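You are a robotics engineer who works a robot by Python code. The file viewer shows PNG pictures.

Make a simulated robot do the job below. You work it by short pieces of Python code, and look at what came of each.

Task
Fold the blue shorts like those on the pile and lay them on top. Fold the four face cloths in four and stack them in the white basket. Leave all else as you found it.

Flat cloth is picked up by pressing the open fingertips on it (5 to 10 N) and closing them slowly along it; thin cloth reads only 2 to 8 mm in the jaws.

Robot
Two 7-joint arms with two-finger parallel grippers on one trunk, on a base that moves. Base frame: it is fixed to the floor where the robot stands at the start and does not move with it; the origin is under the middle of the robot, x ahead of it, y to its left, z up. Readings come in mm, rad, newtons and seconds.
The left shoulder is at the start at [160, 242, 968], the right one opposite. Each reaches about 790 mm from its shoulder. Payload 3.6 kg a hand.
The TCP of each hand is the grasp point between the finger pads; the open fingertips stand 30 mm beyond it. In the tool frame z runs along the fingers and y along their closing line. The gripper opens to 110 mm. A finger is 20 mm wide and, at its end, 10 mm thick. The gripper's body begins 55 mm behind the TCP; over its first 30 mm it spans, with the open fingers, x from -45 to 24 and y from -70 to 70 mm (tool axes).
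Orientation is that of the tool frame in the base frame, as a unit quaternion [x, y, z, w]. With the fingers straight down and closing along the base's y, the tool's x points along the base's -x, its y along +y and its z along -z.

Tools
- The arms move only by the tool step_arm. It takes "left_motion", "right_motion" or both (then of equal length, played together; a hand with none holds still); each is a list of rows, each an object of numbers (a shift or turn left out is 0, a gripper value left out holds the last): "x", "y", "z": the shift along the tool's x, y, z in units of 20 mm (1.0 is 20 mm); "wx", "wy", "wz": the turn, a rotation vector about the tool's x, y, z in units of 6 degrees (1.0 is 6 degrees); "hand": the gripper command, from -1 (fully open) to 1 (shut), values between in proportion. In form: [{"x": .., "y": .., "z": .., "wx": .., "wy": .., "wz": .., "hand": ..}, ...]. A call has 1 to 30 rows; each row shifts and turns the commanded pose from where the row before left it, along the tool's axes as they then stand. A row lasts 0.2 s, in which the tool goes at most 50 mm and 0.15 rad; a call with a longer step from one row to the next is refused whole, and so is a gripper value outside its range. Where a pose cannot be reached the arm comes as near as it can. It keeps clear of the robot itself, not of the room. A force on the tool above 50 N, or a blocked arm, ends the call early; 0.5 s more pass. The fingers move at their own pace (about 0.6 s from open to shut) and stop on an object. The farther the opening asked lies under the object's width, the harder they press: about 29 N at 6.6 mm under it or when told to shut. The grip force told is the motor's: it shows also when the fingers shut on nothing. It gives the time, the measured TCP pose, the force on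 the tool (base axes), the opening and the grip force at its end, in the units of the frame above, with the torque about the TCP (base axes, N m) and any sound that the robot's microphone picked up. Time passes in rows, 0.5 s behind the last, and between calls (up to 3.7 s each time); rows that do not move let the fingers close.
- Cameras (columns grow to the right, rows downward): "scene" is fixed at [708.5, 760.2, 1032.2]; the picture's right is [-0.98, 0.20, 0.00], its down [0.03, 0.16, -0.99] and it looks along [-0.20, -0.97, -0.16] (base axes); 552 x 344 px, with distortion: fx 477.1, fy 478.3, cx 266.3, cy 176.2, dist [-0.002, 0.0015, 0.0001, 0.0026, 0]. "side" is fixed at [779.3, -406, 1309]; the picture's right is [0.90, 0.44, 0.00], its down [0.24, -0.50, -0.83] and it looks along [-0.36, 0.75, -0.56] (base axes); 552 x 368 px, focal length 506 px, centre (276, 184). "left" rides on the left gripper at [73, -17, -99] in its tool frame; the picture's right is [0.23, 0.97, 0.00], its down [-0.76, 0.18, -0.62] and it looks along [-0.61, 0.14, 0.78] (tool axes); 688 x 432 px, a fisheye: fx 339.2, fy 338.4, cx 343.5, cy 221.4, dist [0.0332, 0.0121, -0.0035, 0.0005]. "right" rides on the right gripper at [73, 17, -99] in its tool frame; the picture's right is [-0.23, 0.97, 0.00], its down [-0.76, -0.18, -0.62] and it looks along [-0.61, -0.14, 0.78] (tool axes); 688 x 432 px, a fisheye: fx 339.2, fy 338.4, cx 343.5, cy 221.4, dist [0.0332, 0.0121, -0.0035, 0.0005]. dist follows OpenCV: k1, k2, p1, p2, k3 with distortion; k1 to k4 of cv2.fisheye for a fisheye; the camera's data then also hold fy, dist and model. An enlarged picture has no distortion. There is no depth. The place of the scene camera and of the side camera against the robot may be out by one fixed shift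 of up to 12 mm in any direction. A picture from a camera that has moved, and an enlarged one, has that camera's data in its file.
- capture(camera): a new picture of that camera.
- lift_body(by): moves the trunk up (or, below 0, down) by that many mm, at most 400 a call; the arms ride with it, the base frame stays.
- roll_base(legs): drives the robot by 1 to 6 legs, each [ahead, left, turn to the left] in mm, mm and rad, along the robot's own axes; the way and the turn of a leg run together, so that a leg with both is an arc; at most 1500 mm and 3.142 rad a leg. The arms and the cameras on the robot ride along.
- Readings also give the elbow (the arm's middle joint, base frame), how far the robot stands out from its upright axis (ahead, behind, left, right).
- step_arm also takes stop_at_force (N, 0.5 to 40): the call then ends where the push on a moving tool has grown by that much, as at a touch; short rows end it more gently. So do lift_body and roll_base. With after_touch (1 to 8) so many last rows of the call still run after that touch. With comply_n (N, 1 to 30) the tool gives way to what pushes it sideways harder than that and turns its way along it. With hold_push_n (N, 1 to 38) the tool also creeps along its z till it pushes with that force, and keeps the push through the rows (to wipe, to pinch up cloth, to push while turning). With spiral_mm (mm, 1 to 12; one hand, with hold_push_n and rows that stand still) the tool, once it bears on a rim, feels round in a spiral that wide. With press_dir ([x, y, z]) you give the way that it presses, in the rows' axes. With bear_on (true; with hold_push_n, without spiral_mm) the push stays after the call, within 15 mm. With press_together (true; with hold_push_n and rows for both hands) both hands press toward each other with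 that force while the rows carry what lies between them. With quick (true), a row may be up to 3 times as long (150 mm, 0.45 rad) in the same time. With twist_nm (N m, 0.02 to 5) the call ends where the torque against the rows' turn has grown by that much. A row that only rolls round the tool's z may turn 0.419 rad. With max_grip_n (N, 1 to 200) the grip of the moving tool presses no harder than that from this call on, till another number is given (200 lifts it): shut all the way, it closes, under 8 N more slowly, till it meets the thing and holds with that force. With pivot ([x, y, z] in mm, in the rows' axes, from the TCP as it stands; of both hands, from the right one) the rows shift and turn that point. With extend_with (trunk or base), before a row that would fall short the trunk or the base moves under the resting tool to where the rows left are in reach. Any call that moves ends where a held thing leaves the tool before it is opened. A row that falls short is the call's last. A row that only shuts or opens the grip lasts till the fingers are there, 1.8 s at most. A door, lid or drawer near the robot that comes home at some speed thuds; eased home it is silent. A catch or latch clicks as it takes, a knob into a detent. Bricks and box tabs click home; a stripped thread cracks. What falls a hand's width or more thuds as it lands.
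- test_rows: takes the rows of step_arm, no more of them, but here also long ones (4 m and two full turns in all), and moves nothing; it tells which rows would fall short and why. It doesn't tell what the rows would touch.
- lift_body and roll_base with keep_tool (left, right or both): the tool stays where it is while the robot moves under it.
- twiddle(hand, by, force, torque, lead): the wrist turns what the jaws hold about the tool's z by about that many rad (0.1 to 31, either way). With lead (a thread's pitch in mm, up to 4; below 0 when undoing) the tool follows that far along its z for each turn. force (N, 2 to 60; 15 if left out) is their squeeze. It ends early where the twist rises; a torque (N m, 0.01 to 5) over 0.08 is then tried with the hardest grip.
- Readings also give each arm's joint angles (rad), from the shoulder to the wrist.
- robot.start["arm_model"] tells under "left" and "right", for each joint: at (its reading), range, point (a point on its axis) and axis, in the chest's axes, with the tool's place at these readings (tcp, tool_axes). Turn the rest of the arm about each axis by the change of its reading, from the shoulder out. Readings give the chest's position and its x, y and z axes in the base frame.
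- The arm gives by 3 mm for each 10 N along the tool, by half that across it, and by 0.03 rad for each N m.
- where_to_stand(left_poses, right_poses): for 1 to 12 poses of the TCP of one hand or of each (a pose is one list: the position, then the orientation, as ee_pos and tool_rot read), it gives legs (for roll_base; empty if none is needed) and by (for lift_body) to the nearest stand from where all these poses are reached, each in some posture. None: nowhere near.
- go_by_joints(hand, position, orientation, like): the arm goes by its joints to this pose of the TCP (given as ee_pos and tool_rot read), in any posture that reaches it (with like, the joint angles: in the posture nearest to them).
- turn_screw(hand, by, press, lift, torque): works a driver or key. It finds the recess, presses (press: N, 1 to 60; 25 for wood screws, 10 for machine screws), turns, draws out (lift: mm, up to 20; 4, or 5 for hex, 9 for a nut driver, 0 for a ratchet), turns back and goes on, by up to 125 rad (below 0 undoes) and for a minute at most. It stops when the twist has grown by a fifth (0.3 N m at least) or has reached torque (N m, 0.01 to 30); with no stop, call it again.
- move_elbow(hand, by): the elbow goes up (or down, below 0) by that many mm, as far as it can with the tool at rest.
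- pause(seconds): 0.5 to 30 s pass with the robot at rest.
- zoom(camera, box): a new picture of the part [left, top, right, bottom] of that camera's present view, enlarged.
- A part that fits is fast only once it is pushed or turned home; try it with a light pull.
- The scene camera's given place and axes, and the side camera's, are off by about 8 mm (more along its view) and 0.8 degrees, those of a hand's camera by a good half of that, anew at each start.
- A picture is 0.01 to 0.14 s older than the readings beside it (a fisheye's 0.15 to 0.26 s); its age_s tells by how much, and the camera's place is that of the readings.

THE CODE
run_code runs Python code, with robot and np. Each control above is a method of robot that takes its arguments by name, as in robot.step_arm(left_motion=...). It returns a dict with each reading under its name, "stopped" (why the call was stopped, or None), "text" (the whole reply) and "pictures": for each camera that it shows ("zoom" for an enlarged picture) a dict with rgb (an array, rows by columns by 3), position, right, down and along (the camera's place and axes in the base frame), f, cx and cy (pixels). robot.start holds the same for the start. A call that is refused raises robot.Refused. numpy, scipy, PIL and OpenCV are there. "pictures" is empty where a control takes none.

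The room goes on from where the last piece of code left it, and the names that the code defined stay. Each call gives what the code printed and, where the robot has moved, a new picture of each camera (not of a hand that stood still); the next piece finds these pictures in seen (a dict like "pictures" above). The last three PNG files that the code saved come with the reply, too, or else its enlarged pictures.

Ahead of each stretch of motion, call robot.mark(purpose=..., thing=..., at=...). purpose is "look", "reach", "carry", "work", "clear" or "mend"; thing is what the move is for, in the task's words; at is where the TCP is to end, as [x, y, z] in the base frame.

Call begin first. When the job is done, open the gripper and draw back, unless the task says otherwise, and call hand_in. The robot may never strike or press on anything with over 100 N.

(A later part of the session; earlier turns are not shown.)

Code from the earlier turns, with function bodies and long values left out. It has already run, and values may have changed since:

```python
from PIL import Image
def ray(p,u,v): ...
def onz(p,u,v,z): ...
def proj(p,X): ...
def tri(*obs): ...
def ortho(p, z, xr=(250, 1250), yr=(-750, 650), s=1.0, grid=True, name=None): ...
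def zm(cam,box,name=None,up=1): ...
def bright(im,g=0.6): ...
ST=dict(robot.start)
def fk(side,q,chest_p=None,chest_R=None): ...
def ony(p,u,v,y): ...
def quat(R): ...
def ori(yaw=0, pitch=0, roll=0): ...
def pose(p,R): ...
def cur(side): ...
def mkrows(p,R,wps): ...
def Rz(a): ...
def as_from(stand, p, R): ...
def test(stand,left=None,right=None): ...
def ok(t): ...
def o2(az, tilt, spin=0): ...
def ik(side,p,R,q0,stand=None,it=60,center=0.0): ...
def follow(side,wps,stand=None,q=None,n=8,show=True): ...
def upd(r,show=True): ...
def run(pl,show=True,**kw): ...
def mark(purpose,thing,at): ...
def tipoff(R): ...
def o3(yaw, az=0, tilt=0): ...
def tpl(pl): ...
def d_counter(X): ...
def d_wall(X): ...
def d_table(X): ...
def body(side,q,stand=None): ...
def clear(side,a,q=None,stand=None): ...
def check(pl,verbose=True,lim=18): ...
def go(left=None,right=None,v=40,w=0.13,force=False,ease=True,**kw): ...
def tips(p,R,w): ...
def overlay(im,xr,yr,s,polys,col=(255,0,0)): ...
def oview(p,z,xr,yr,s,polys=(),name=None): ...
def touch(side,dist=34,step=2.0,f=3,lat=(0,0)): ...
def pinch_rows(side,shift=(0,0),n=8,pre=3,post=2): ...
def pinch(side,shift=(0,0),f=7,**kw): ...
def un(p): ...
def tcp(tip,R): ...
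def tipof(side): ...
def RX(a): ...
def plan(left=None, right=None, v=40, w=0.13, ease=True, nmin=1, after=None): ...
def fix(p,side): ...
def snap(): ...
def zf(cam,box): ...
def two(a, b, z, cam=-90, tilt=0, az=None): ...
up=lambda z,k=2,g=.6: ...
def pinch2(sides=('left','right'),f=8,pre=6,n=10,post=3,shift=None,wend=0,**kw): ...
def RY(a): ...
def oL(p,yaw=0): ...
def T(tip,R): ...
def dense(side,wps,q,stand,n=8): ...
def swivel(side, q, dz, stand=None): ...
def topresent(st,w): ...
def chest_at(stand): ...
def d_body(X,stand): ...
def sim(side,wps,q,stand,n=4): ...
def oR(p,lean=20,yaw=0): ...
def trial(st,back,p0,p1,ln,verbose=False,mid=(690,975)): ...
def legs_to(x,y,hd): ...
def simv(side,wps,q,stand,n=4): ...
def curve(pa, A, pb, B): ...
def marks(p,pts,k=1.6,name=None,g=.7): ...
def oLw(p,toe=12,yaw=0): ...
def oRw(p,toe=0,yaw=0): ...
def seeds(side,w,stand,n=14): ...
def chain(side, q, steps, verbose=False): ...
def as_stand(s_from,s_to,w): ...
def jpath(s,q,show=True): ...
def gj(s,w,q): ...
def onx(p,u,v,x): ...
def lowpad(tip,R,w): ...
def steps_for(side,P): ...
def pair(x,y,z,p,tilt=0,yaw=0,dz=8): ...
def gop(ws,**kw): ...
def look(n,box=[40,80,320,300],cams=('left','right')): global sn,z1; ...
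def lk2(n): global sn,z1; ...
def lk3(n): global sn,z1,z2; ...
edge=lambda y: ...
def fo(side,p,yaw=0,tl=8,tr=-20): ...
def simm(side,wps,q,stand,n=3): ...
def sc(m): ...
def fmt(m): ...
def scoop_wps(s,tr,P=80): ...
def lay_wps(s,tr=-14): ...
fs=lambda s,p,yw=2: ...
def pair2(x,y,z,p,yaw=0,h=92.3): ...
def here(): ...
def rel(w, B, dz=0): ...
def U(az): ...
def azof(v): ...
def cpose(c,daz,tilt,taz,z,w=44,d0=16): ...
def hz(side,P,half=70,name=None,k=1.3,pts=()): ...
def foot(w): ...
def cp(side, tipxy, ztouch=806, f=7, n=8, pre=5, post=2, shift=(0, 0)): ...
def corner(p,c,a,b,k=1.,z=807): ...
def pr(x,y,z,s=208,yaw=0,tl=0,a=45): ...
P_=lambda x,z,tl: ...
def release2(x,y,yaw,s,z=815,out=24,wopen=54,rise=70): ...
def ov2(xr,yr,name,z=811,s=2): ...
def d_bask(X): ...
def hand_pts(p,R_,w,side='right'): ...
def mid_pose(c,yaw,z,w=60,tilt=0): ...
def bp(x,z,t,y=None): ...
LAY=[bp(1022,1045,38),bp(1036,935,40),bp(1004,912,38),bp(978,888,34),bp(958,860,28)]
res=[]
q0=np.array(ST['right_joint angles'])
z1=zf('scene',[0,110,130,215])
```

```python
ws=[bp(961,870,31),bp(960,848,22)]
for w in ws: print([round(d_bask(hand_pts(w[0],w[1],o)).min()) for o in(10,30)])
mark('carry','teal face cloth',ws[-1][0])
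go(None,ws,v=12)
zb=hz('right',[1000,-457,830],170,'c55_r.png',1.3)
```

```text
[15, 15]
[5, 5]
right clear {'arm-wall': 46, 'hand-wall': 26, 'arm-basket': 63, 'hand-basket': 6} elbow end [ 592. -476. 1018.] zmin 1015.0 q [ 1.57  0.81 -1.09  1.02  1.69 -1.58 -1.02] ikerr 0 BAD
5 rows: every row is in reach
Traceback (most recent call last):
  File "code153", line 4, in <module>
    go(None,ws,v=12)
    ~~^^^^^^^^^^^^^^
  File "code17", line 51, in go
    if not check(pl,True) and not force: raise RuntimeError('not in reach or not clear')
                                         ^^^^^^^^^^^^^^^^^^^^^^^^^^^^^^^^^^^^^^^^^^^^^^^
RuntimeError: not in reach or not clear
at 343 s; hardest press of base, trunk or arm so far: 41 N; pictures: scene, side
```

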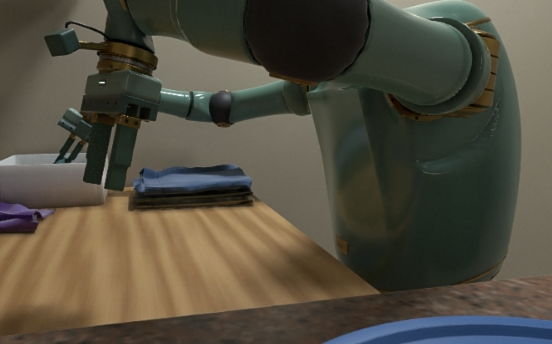

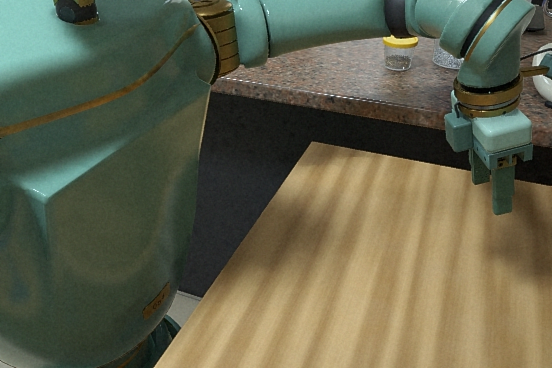

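```python
ws=[bp(961,872,31),bp(959,856,23)]
mark('carry','teal face cloth',ws[-1][0])
go(None,ws,v=12)
zb=hz('right',[1000,-457,830],170,'c55_r.png',1.3)
```

```text
right clear {'arm-wall': 46, 'hand-wall': 26, 'arm-basket': 69, 'hand-basket': 11} elbow end [ 588. -480. 1020.] zmin 1016.0 q [ 1.57  0.82 -1.09  1.05  1.69 -1.58 -1.  ] ikerr 0 
4 rows: every row is in reach
left [784.2 185.6 965.4] F [-0.6, 0.2, -1.2] w 53.8 g 0.0 elb [ 604.  409. 1094.] q [ 1.93  0.76 -1.42  1.92  2.24 -2.23 -0.7 ]
right [ 948.  -456.1  879.3] F [-0.4, -0.3, 0.1] w 9.2 g 21.4 elb [ 587. -482. 1019.] q [ 1.57  0.83 -1.08  1.07  1.69 -1.58 -1.  ]
base [249.0, -29.0, 0.003] chest [342.0, -27.7, 1073.4] t 344.0
  > right joints allow a turn about the tool's z of: [4.014, -1.92]
  > hardest press of base, trunk or arm so far: 41 N
  > stops so far: 1
at 345 s; hardest press of base, trunk or arm so far: 41 N; pictures: scene, right, side, c55_r.png
```

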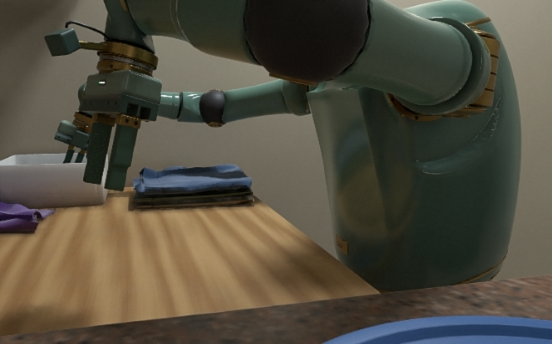

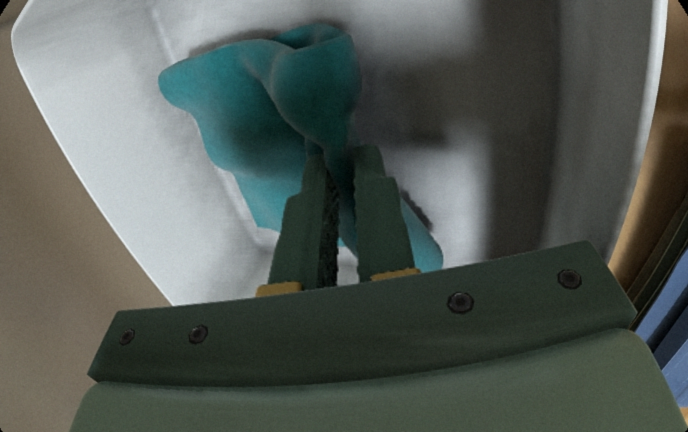

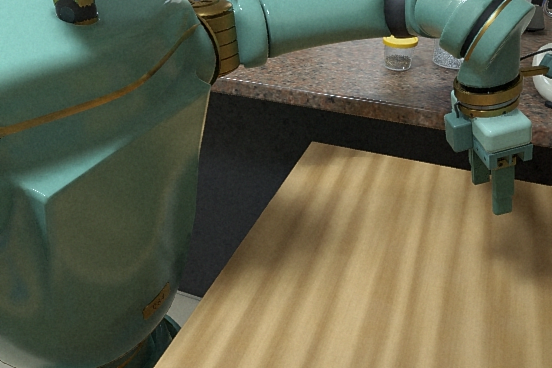

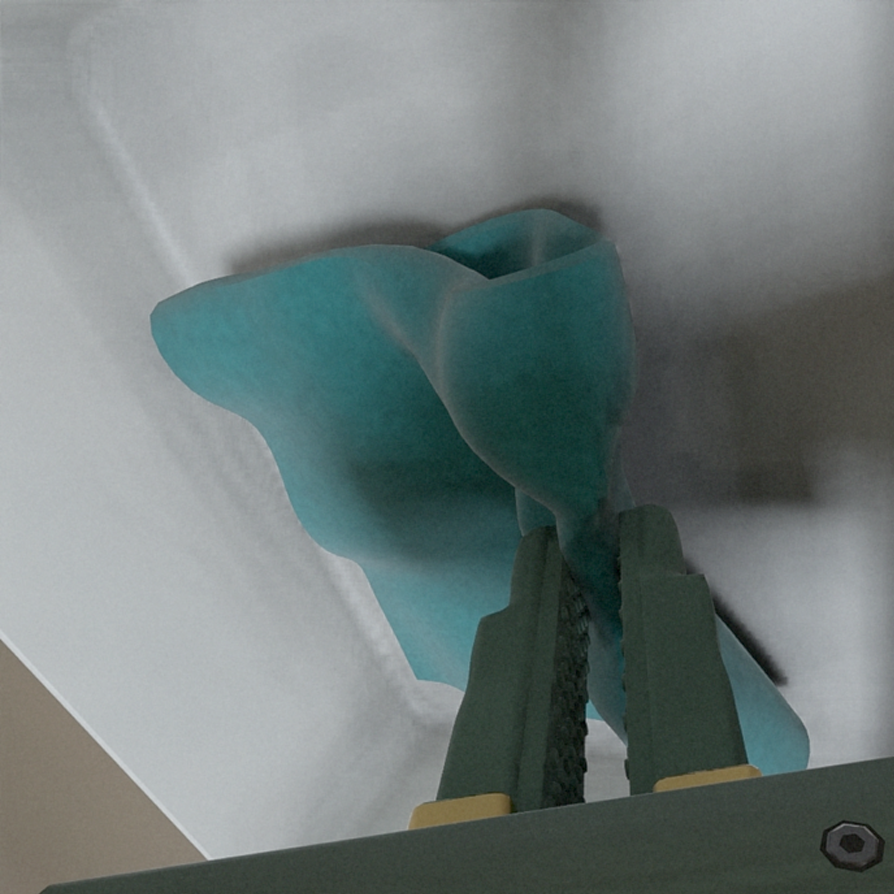

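```python
a=bp(955,859,23);b=bp(952,880,22);c=bp(955,935,22);d=bp(965,975,22)
W={'right':[a+(20,),a+(34,),a,b,bp(953,905,22),c,bp(960,960,22),d]}
mark('clear','teal face cloth',d[0])
if check(W): run(W)
sn=snap()
zb=hz('right',[1000,-457,820],130,'c56_r.png',1.4)
oview(sn['right'],822,(860,1140),(-600,-320),2.6,name='c56_o.png')
```

```text
right clear {'arm-wall': 64, 'hand-wall': 27, 'hand-basket': 16} elbow end [ 611. -458. 1080.] zmin 1020.0 q [ 1.83  0.73 -1.07  0.89  1.83 -1.89 -0.94] ikerr 0 
8 rows: every row is in reach
left [784.1 185.7 965.3] F [-0.5, 0.2, -1.1] w 53.8 g 0.0 elb [ 604.  409. 1094.] q [ 1.92  0.76 -1.42  1.91  2.23 -2.23 -0.7 ]
right [ 956.  -456.4  999.7] F [-0.4, 0.0, 0.1] w 34.2 g 0.1 elb [ 611. -458. 1083.] q [ 1.84  0.73 -1.09  0.87  1.85 -1.89 -0.95]
base [249.0, -29.0, 0.003] chest [341.7, -27.5, 1073.8] t 347.2
  > right joints allow a turn about the tool's z of: [4.014, -2.094]
  > hardest press of base, trunk or arm so far: 41 N
  > stops so far: 1
at 347 s; hardest press of base, trunk or arm so far: 41 N; pictures: scene, right, side, c56_r.png, c56_o.png
```

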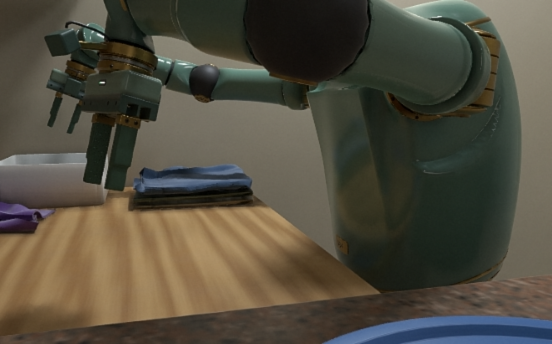

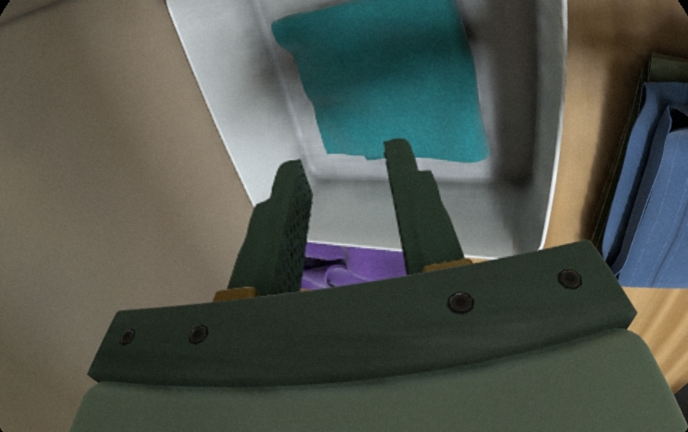

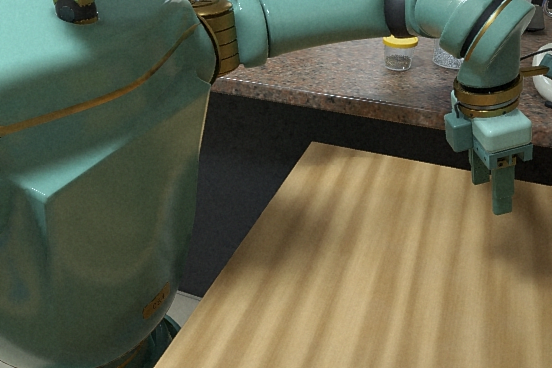

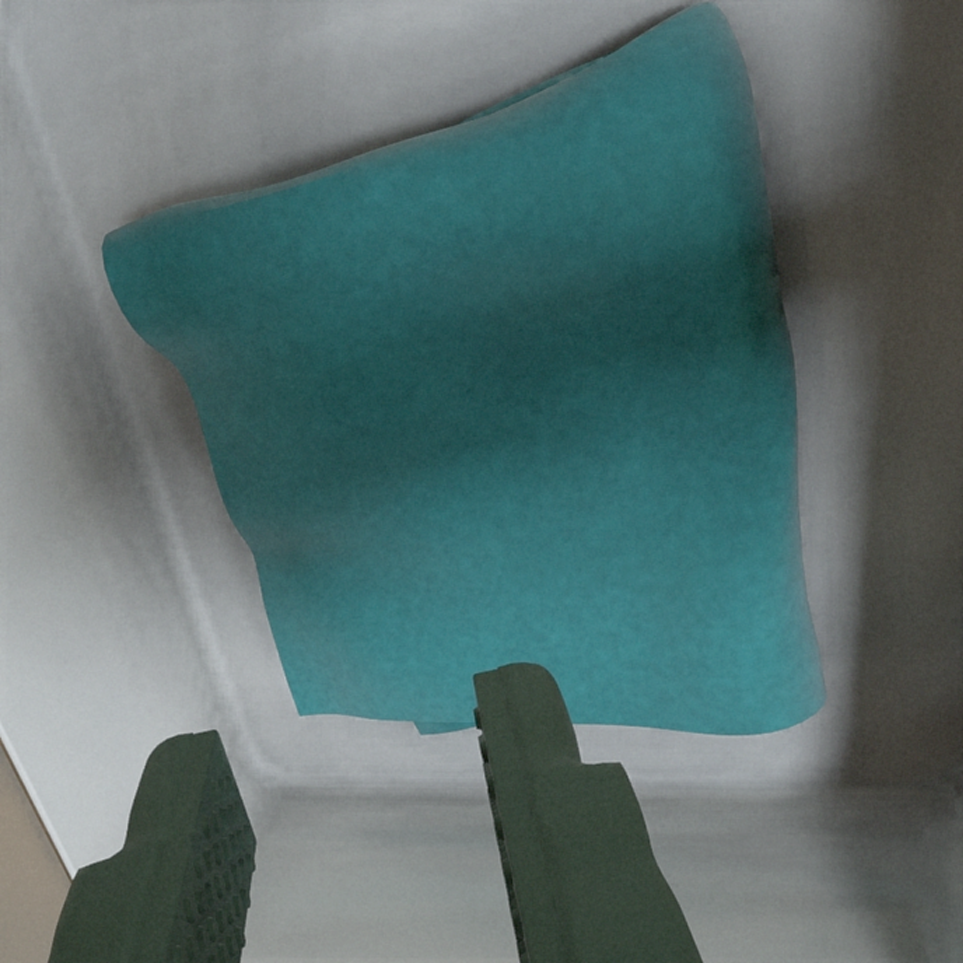

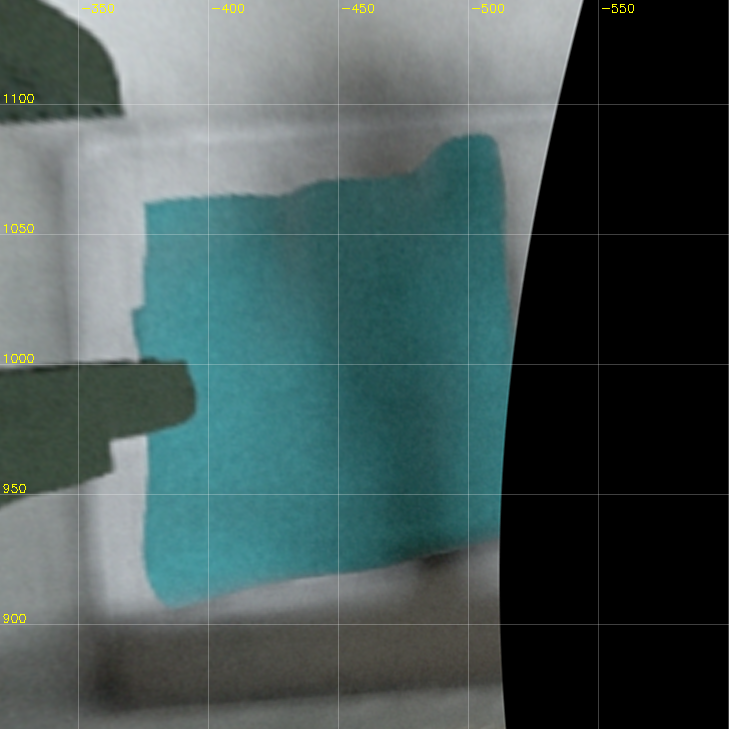

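```python
mark('reach','purple face cloth',[950,-275,985])
go([T([850,80,950],o2(10,22))+(44,),T([915,-50,950],o2(-15,28))+(44,)],[T([965,-370,975],o2(-45,24))+(44,),T([965,-280,960],o2(-5,28))+(44,)],v=40)
sn=snap()
zb=hz('right',[1010,-385,818],75,'c57_t.png',1.4)
zr=hz('right',[1060,-220,815],190,'c57_r.png',1.7)
zl=hz('left',[1060,-220,815],150,'c57_l.png',1.7)
```

```text
left clear {} elbow end [ 672.  207. 1043.] zmin 1042.0 q [ 1.72  0.06 -1.12  1.25  1.58 -1.96 -1.73] ikerr 0 
right clear {'hand-wall': 33} elbow end [ 635. -421. 1056.] zmin 1056.0 q [ 1.75  0.59 -1.13  1.32  1.67 -1.9  -1.82] ikerr 0 
13 rows: every row is in reach
left [903.4 -47.  974.1] F [-0.6, 0.9, -1.2] w 44.0 g 0.1 elb [ 673.  208. 1046.] q [ 1.73  0.06 -1.13  1.25  1.6  -1.96 -1.72]
right [ 952.9 -278.6  982.1] F [-0.3, -0.1, 0.6] w 44.2 g 0.1 elb [ 636. -421. 1056.] q [ 1.75  0.59 -1.14  1.33  1.67 -1.9  -1.81]
base [249.0, -29.0, 0.003] chest [342.2, -27.7, 1073.0] t 350.2
  > left joints allow a turn about the tool's z of: [1.222, -4.712]
  > right joints allow a turn about the tool's z of: [4.887, -1.047]
  > hardest press of base, trunk or arm so far: 41 N
  > stops so far: 1
at 350 s; hardest press of base, trunk or arm so far: 41 N; pictures: scene, right, left, side, c57_t.png, c57_r.png, c57_l.png
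```

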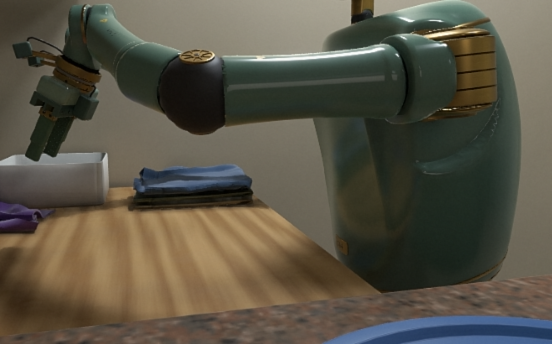

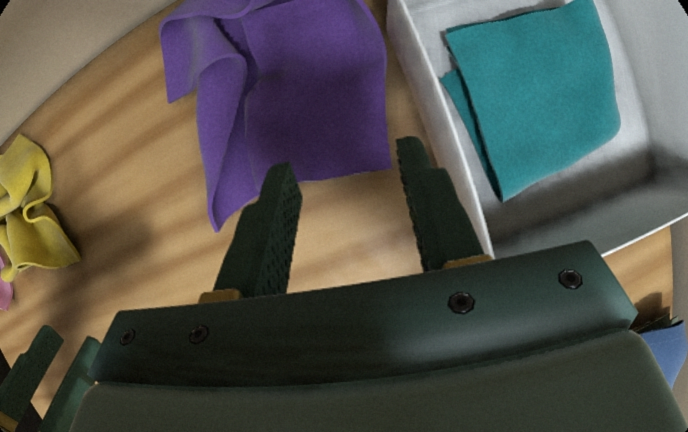

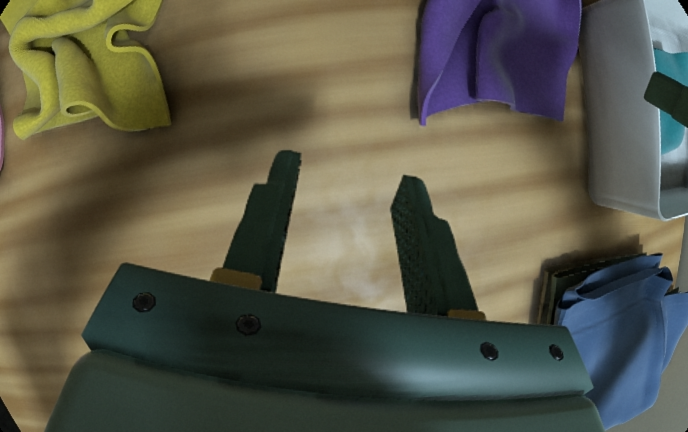

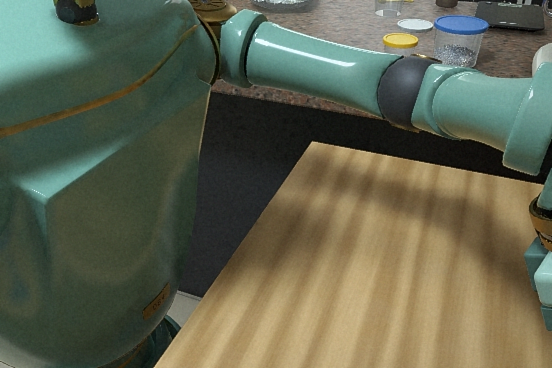

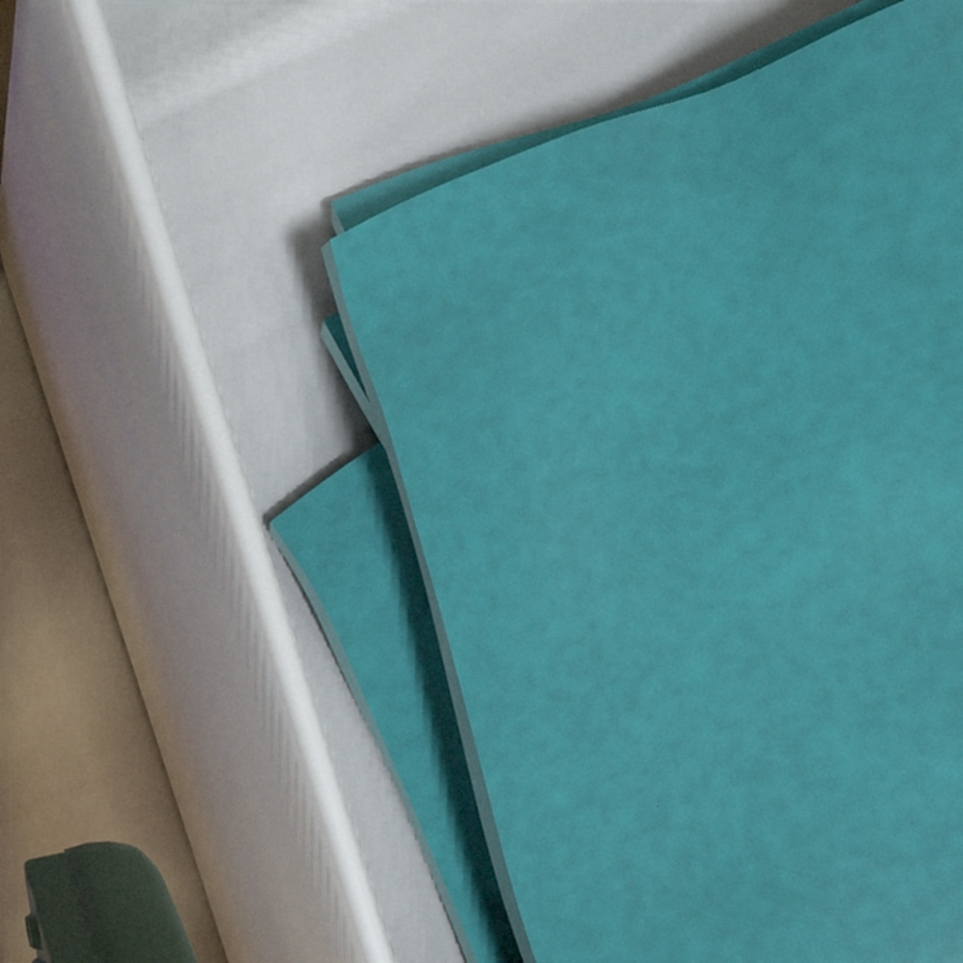

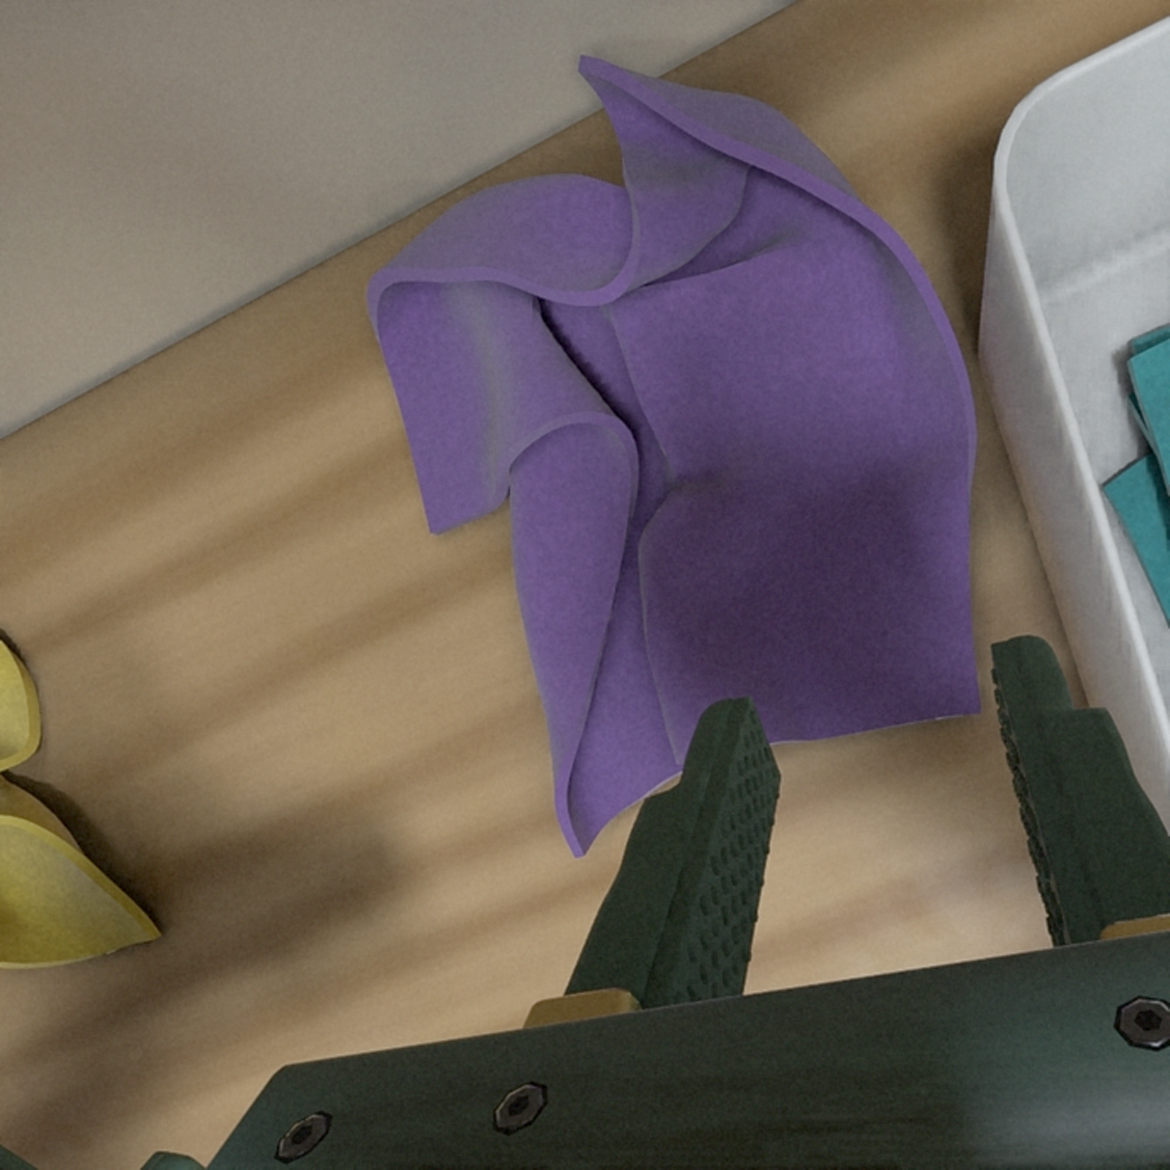

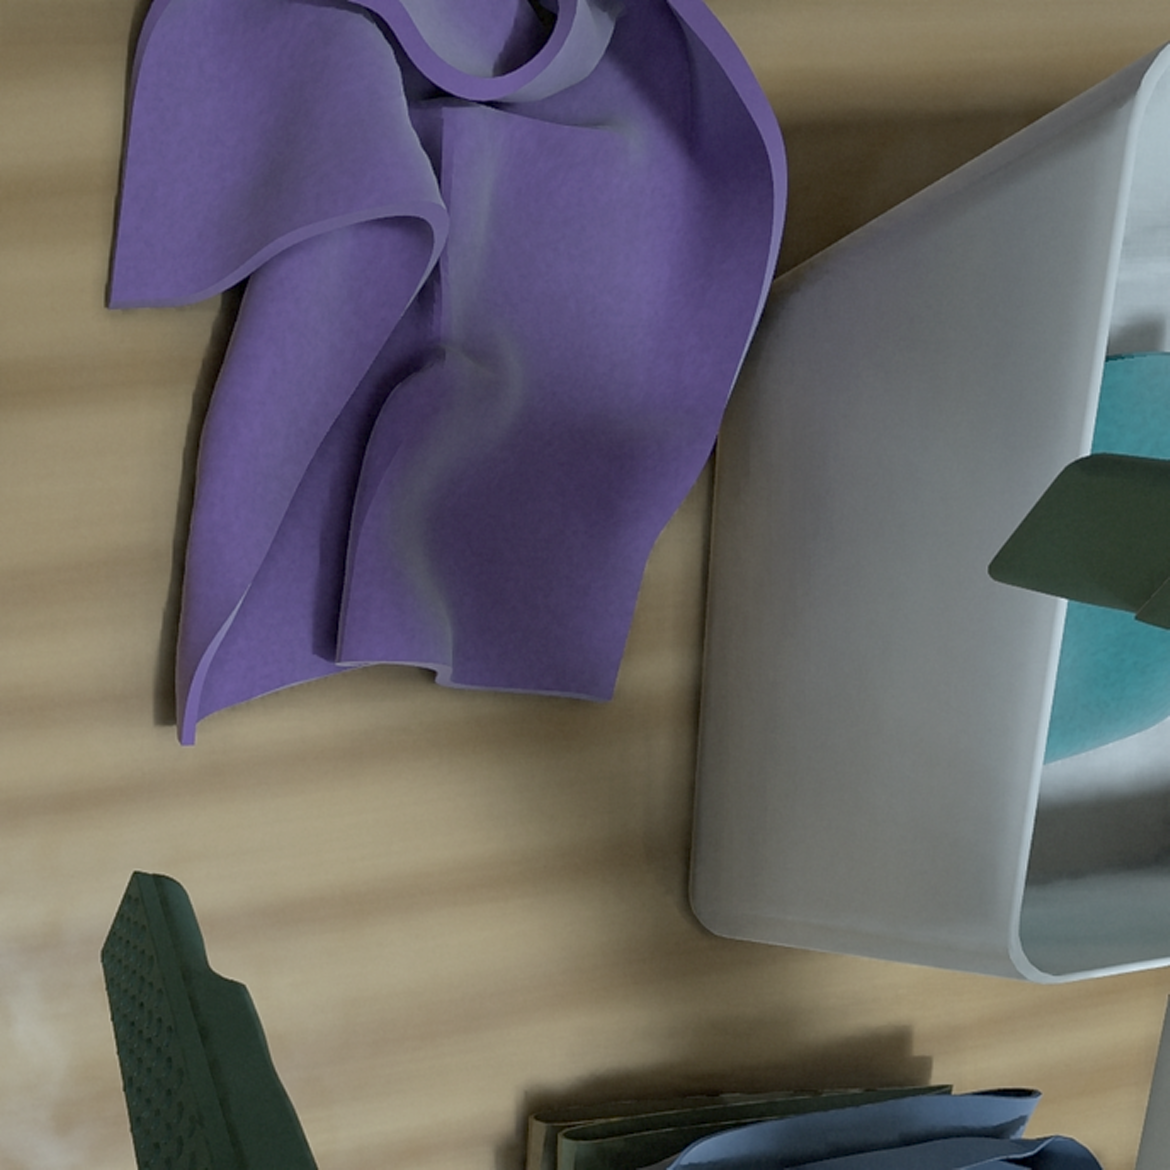

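```python
Tc=np.array([onz(zb,u/1.4,v/1.4,z) for u,v,z in[(335,245,824),(336,200,818),(326,320,814),(271,520,809)]]);print(Tc.round(),np.linalg.norm(Tc[:,:2]-Tc[:,:2].mean(0),axis=1).round())
oview(sn['right'],820,(860,1140),(-600,-320),2.6,name='c58_o.png')
k=1.7
print('A',tri((zr,979/k,712/k),(zl,612/k,697/k)),'B',tri((zr,580/k,853/k),(zl,187/k,742/k)),'C',tri((zr,434/k,531/k),(zl,110/k,305/k)))
print(onz(zr,979/k,712/k,807).round(),onz(zl,612/k,697/k,807).round())
```

```text
[[1054. -381.  824.]
 [1062. -384.  818.]
 [1047. -380.  814.]
 [1022. -366.  809.]] [ 8. 17.  2. 27.]
A (array([ 958.8, -303.2,  801.8]), [1.5, 1.5]) B (array([ 949.8, -133.4,  817.6]), [0.9, 0.9]) C (array([1087.8, -114.3,  803. ]), [0.3, 0.3])
[ 958. -303.  807.] [ 960. -298.  807.]
at 350 s; hardest press of base, trunk or arm so far: 41 N; pictures: c58_o.png
```

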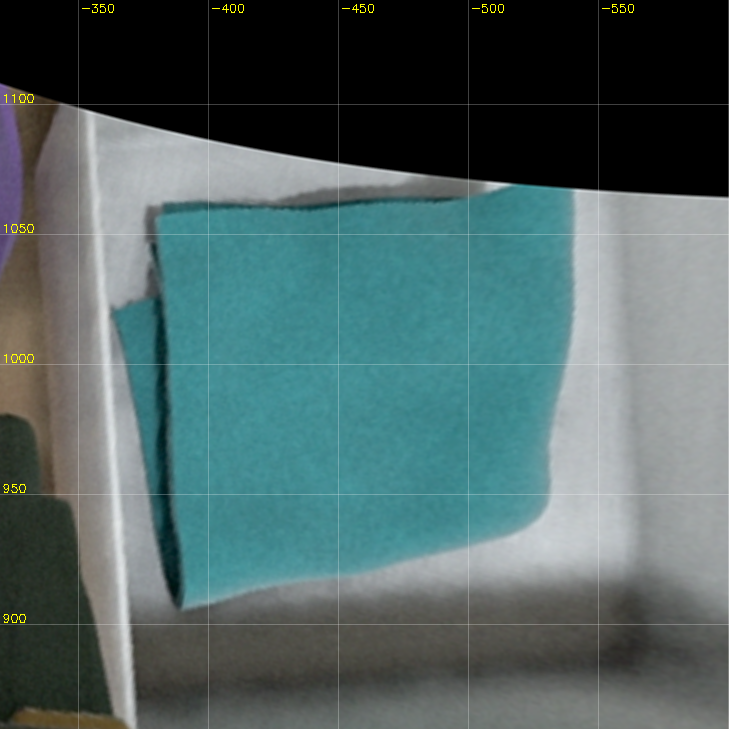

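```python
R_=o2(-10,28)
wB=(np.array([968,-138,850.])+tipoff(R_),R_,40)
mark('reach','purple face cloth',wB[0])
pR,RR=cur('right')
go([wB],[(pR+[-25,-30,0],o2(-35,24))],v=35)
za=hz('left',[975,-140,815],90,'c59_l.png',1.4,pts=foot((wB[0]-[0,0,41],R_,40)))
```

```text
left clear {} elbow end [ 636.   66. 1057.] zmin 1037.0 q [ 1.8  -0.4  -1.57  0.37  1.62 -1.32 -2.11] ikerr 15 
right clear {} elbow end [ 635. -422. 1077.] zmin 1058.0 q [ 1.84  0.6  -1.28  1.31  1.83 -2.15 -1.17] ikerr 0 
6 rows: left hand would fall short: row 6 (row 6: joint 2 at its end (1 is at the shoulder); short by 15.0 mm and 0.017 rad; the last pose is in reach with the trunk moved by -50.0 mm; with extend_with the robot looks for a place from which the rows are in reach)
Traceback (most recent call last):
  File "code158", line 5, in <module>
    go([wB],[(pR+[-25,-30,0],o2(-35,24))],v=35)
    ~~^^^^^^^^^^^^^^^^^^^^^^^^^^^^^^^^^^^^^^^^^
  File "code17", line 51, in go
    if not check(pl,True) and not force: raise RuntimeError('not in reach or not clear')
                                         ^^^^^^^^^^^^^^^^^^^^^^^^^^^^^^^^^^^^^^^^^^^^^^^
RuntimeError: not in reach or not clear
at 350 s; hardest press of base, trunk or arm so far: 41 N; pictures: scene, side
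```

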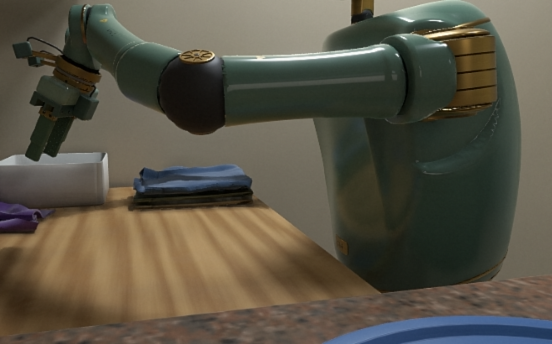

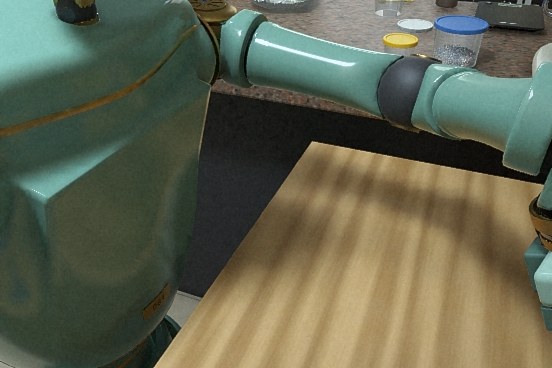

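```python
R_=o2(-14,42)
wB=(np.array([964,-137,850.])+tipoff(R_),R_,40)
simv('left',[wB,(wB[0]-[0,0,42],R_)],np.array(ST['left_joint angles']),None)
mark('reach','purple face cloth',wB[0])
go([wB],[(pR+[-25,-30,0],o2(-35,24))],v=35)
za=hz('left',[975,-140,815],90,'c59_l.png',1.4,pts=foot((wB[0]-[0,0,41],R_,40)))
```

```text
left [ 952. -134.  879.] [ 1.59 -0.19 -1.27  0.88  1.01 -1.37 -1.9 ] wall 437 body 135 jl 0.21 err 0 elb [ 654.  127. 1002.] cnt 238 tab 142
   left [ 952. -134.  837.] [ 1.53 -0.21 -1.31  0.83  0.94 -1.27 -1.91] wall 437 body 136 jl 0.20 err 0 elb [648. 123. 984.] cnt 237 tab 102
left clear {} elbow end [ 654.  127. 1003.] zmin 1003.0 q [ 1.59 -0.19 -1.27  0.88  1.02 -1.37 -1.89] ikerr 0 
right clear {} elbow end [ 635. -422. 1077.] zmin 1058.0 q [ 1.84  0.6  -1.28  1.31  1.83 -2.15 -1.17] ikerr 0 
6 rows: every row is in reach
left [ 952.4 -134.1  879.2] F [-1.1, 0.9, -1.1] w 39.8 g 0.0 elb [ 654.  128. 1003.] q [ 1.6  -0.19 -1.28  0.89  1.01 -1.37 -1.89]
right [ 927.8 -309.5  981.9] F [-0.2, 0.1, 0.2] w 44.2 g 0.1 elb [ 634. -424. 1076.] q [ 1.84  0.61 -1.27  1.32  1.83 -2.15 -1.17]
base [249.0, -29.0, 0.003] chest [342.3, -27.9, 1072.9] t 352.2
  > left joints allow a turn about the tool's z of: [1.222, -5.236]
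  > right joints allow a turn about the tool's z of: [4.363, -1.92]
  > hardest press of base, trunk or arm so far: 41 N
  > stops so far: 1
at 352 s; hardest press of base, trunk or arm so far: 41 N; pictures: scene, right, left, side, c59_l.png
```

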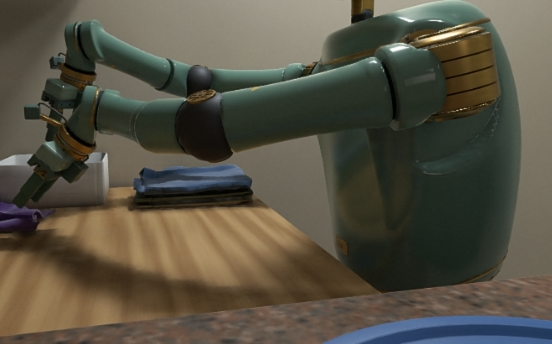

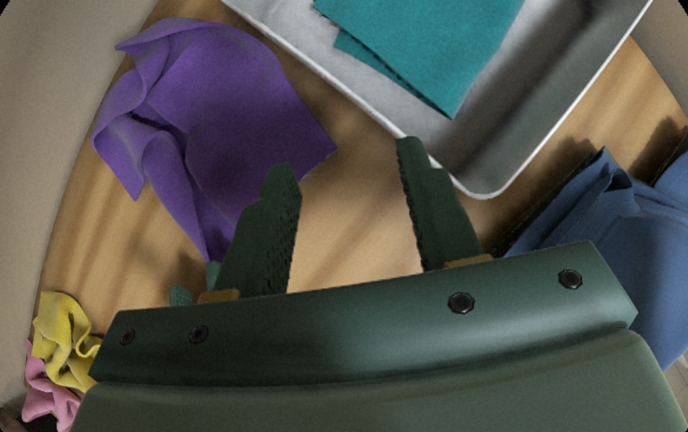

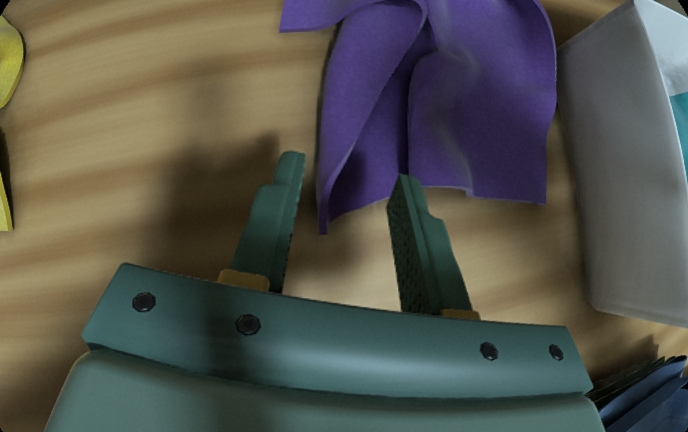

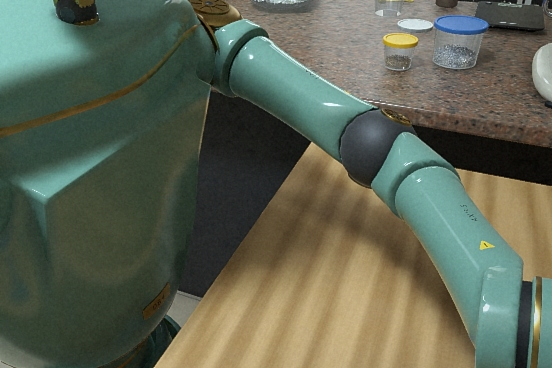

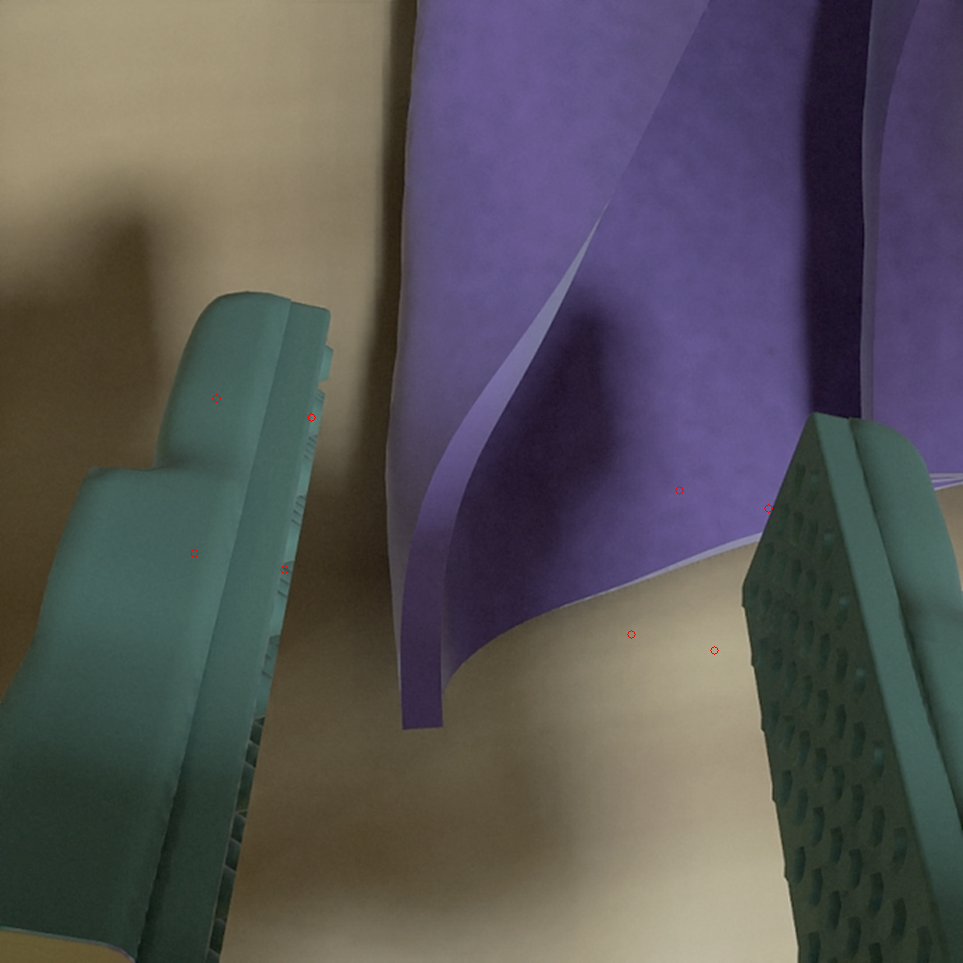

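```python
print(tri((za,422/1.4,728/1.4),(zr,580/1.7,853/1.7)),onz(za,520/1.4,620/1.4,807).round(),onz(za,388/1.4,460/1.4,812).round())
p=np.array([974,-140,809.])+tipoff(R_)
mark('reach','purple face cloth',p)
W={'left':[(p+[-4,1,26],R_),(p+[-1,0,11],R_),(p+[0,0,3],R_),(p,R_),(p,R_,26),(p,R_,12),(p,R_,0),(p,R_),(p,R_)]}
run(W)
za=hz('left',tipof('left'),90,'c60_l.png',1.2)
```

```text
(array([ 949.3, -131.4,  813.9]), [0.8, 0.8]) [ 962. -144.  807.] [ 980. -130.  812.]
left [ 961.5 -137.2  837.8] F [-0.7, 1.0, -0.9] w 3.9 g 6.0 elb [646. 111. 991.] q [ 1.55 -0.25 -1.31  0.73  0.95 -1.21 -1.96]
right [ 927.8 -309.5  982. ] F [-0.2, 0.0, 0.4] w 44.2 g 0.1 elb [ 634. -424. 1076.] q [ 1.84  0.61 -1.27  1.32  1.83 -2.15 -1.17]
base [249.0, -29.0, 0.003] chest [342.3, -27.8, 1073.0] t 359.7
  > left joints allow a turn about the tool's z of: [1.047, -5.236]
  > hardest press of base, trunk or arm so far: 41 N
  > stops so far: 1
at 360 s; hardest press of base, trunk or arm so far: 41 N; pictures: scene, left, side, c60_l.png
```

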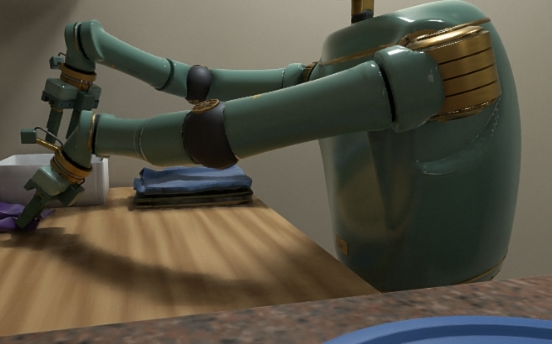

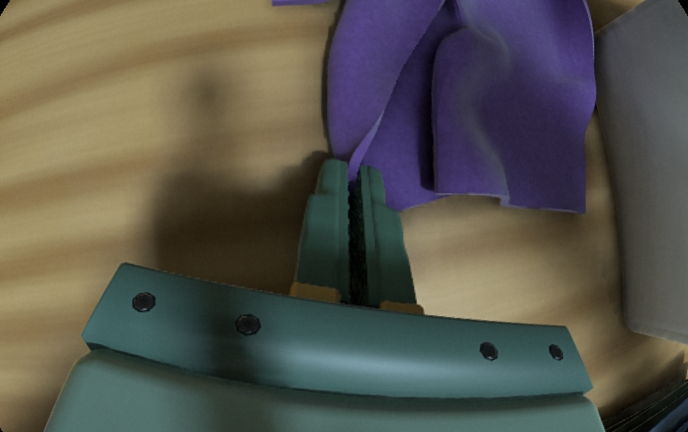

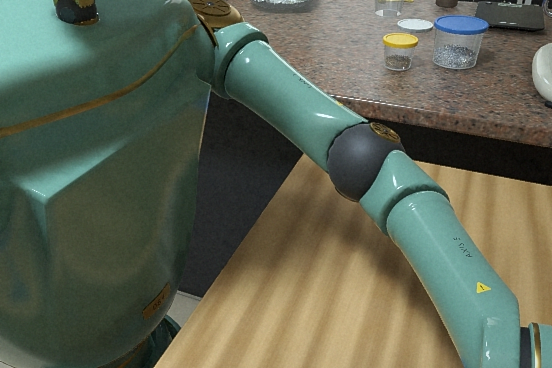

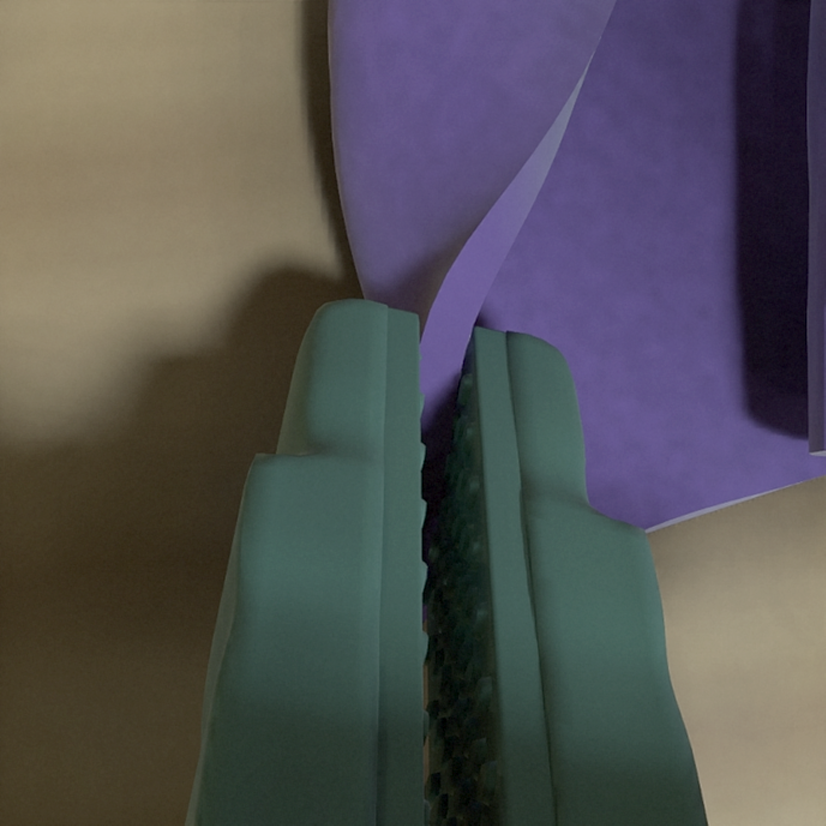

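```python
p,R_=cur('left')
mark('work','purple face cloth',[850,0,860])
pR,RR=cur('right')
go([(p+[-8,6,20],R_),T([915,-65,838],o2(0,30)),T([865,0,835],o2(12,18))],[(pR,RR),(pR+[0,10,-10],o2(-40,24)),T([930,-285,925],o2(-42,24))],v=25)
sn=snap()
zr=hz('right',[960,-220,807],170,'c61_r.png',1.4)
oview(sn['left'],807,(780,1200),(-350,120),1.8,name='c61_o.png')
```

```text
left clear {'hand-table': 62} elbow end [657. 228. 969.] zmin 969.0 q [ 1.48  0.13 -1.14  1.41  1.62 -2.23 -1.08] ikerr 0 
right clear {} elbow end [ 644. -405. 1067.] zmin 1067.0 q [ 1.81  0.54 -1.34  1.33  1.82 -2.15 -0.96] ikerr 0 
9 rows: every row is in reach
left [857.   -1.3 859.7] F [-0.4, -0.1, -1.1] w 3.9 g 5.5 elb [659. 232. 976.] q [ 1.51  0.14 -1.18  1.41  1.64 -2.19 -1.09]
right [ 922.  -277.   948.6] F [-0.2, 0.2, 0.3] w 44.2 g 0.0 elb [ 644. -406. 1067.] q [ 1.82  0.54 -1.34  1.34  1.83 -2.15 -0.95]
base [249.0, -29.0, 0.003] chest [342.6, -27.9, 1072.8] t 362.6
  > left joints allow a turn about the tool's z of: [1.92, -4.014]
  > right joints allow a turn about the tool's z of: [4.014, -2.094]
  > hardest press of base, trunk or arm so far: 41 N
  > stops so far: 1
at 363 s; hardest press of base, trunk or arm so far: 41 N; pictures: scene, right, left, side, c61_r.png, c61_o.png
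```

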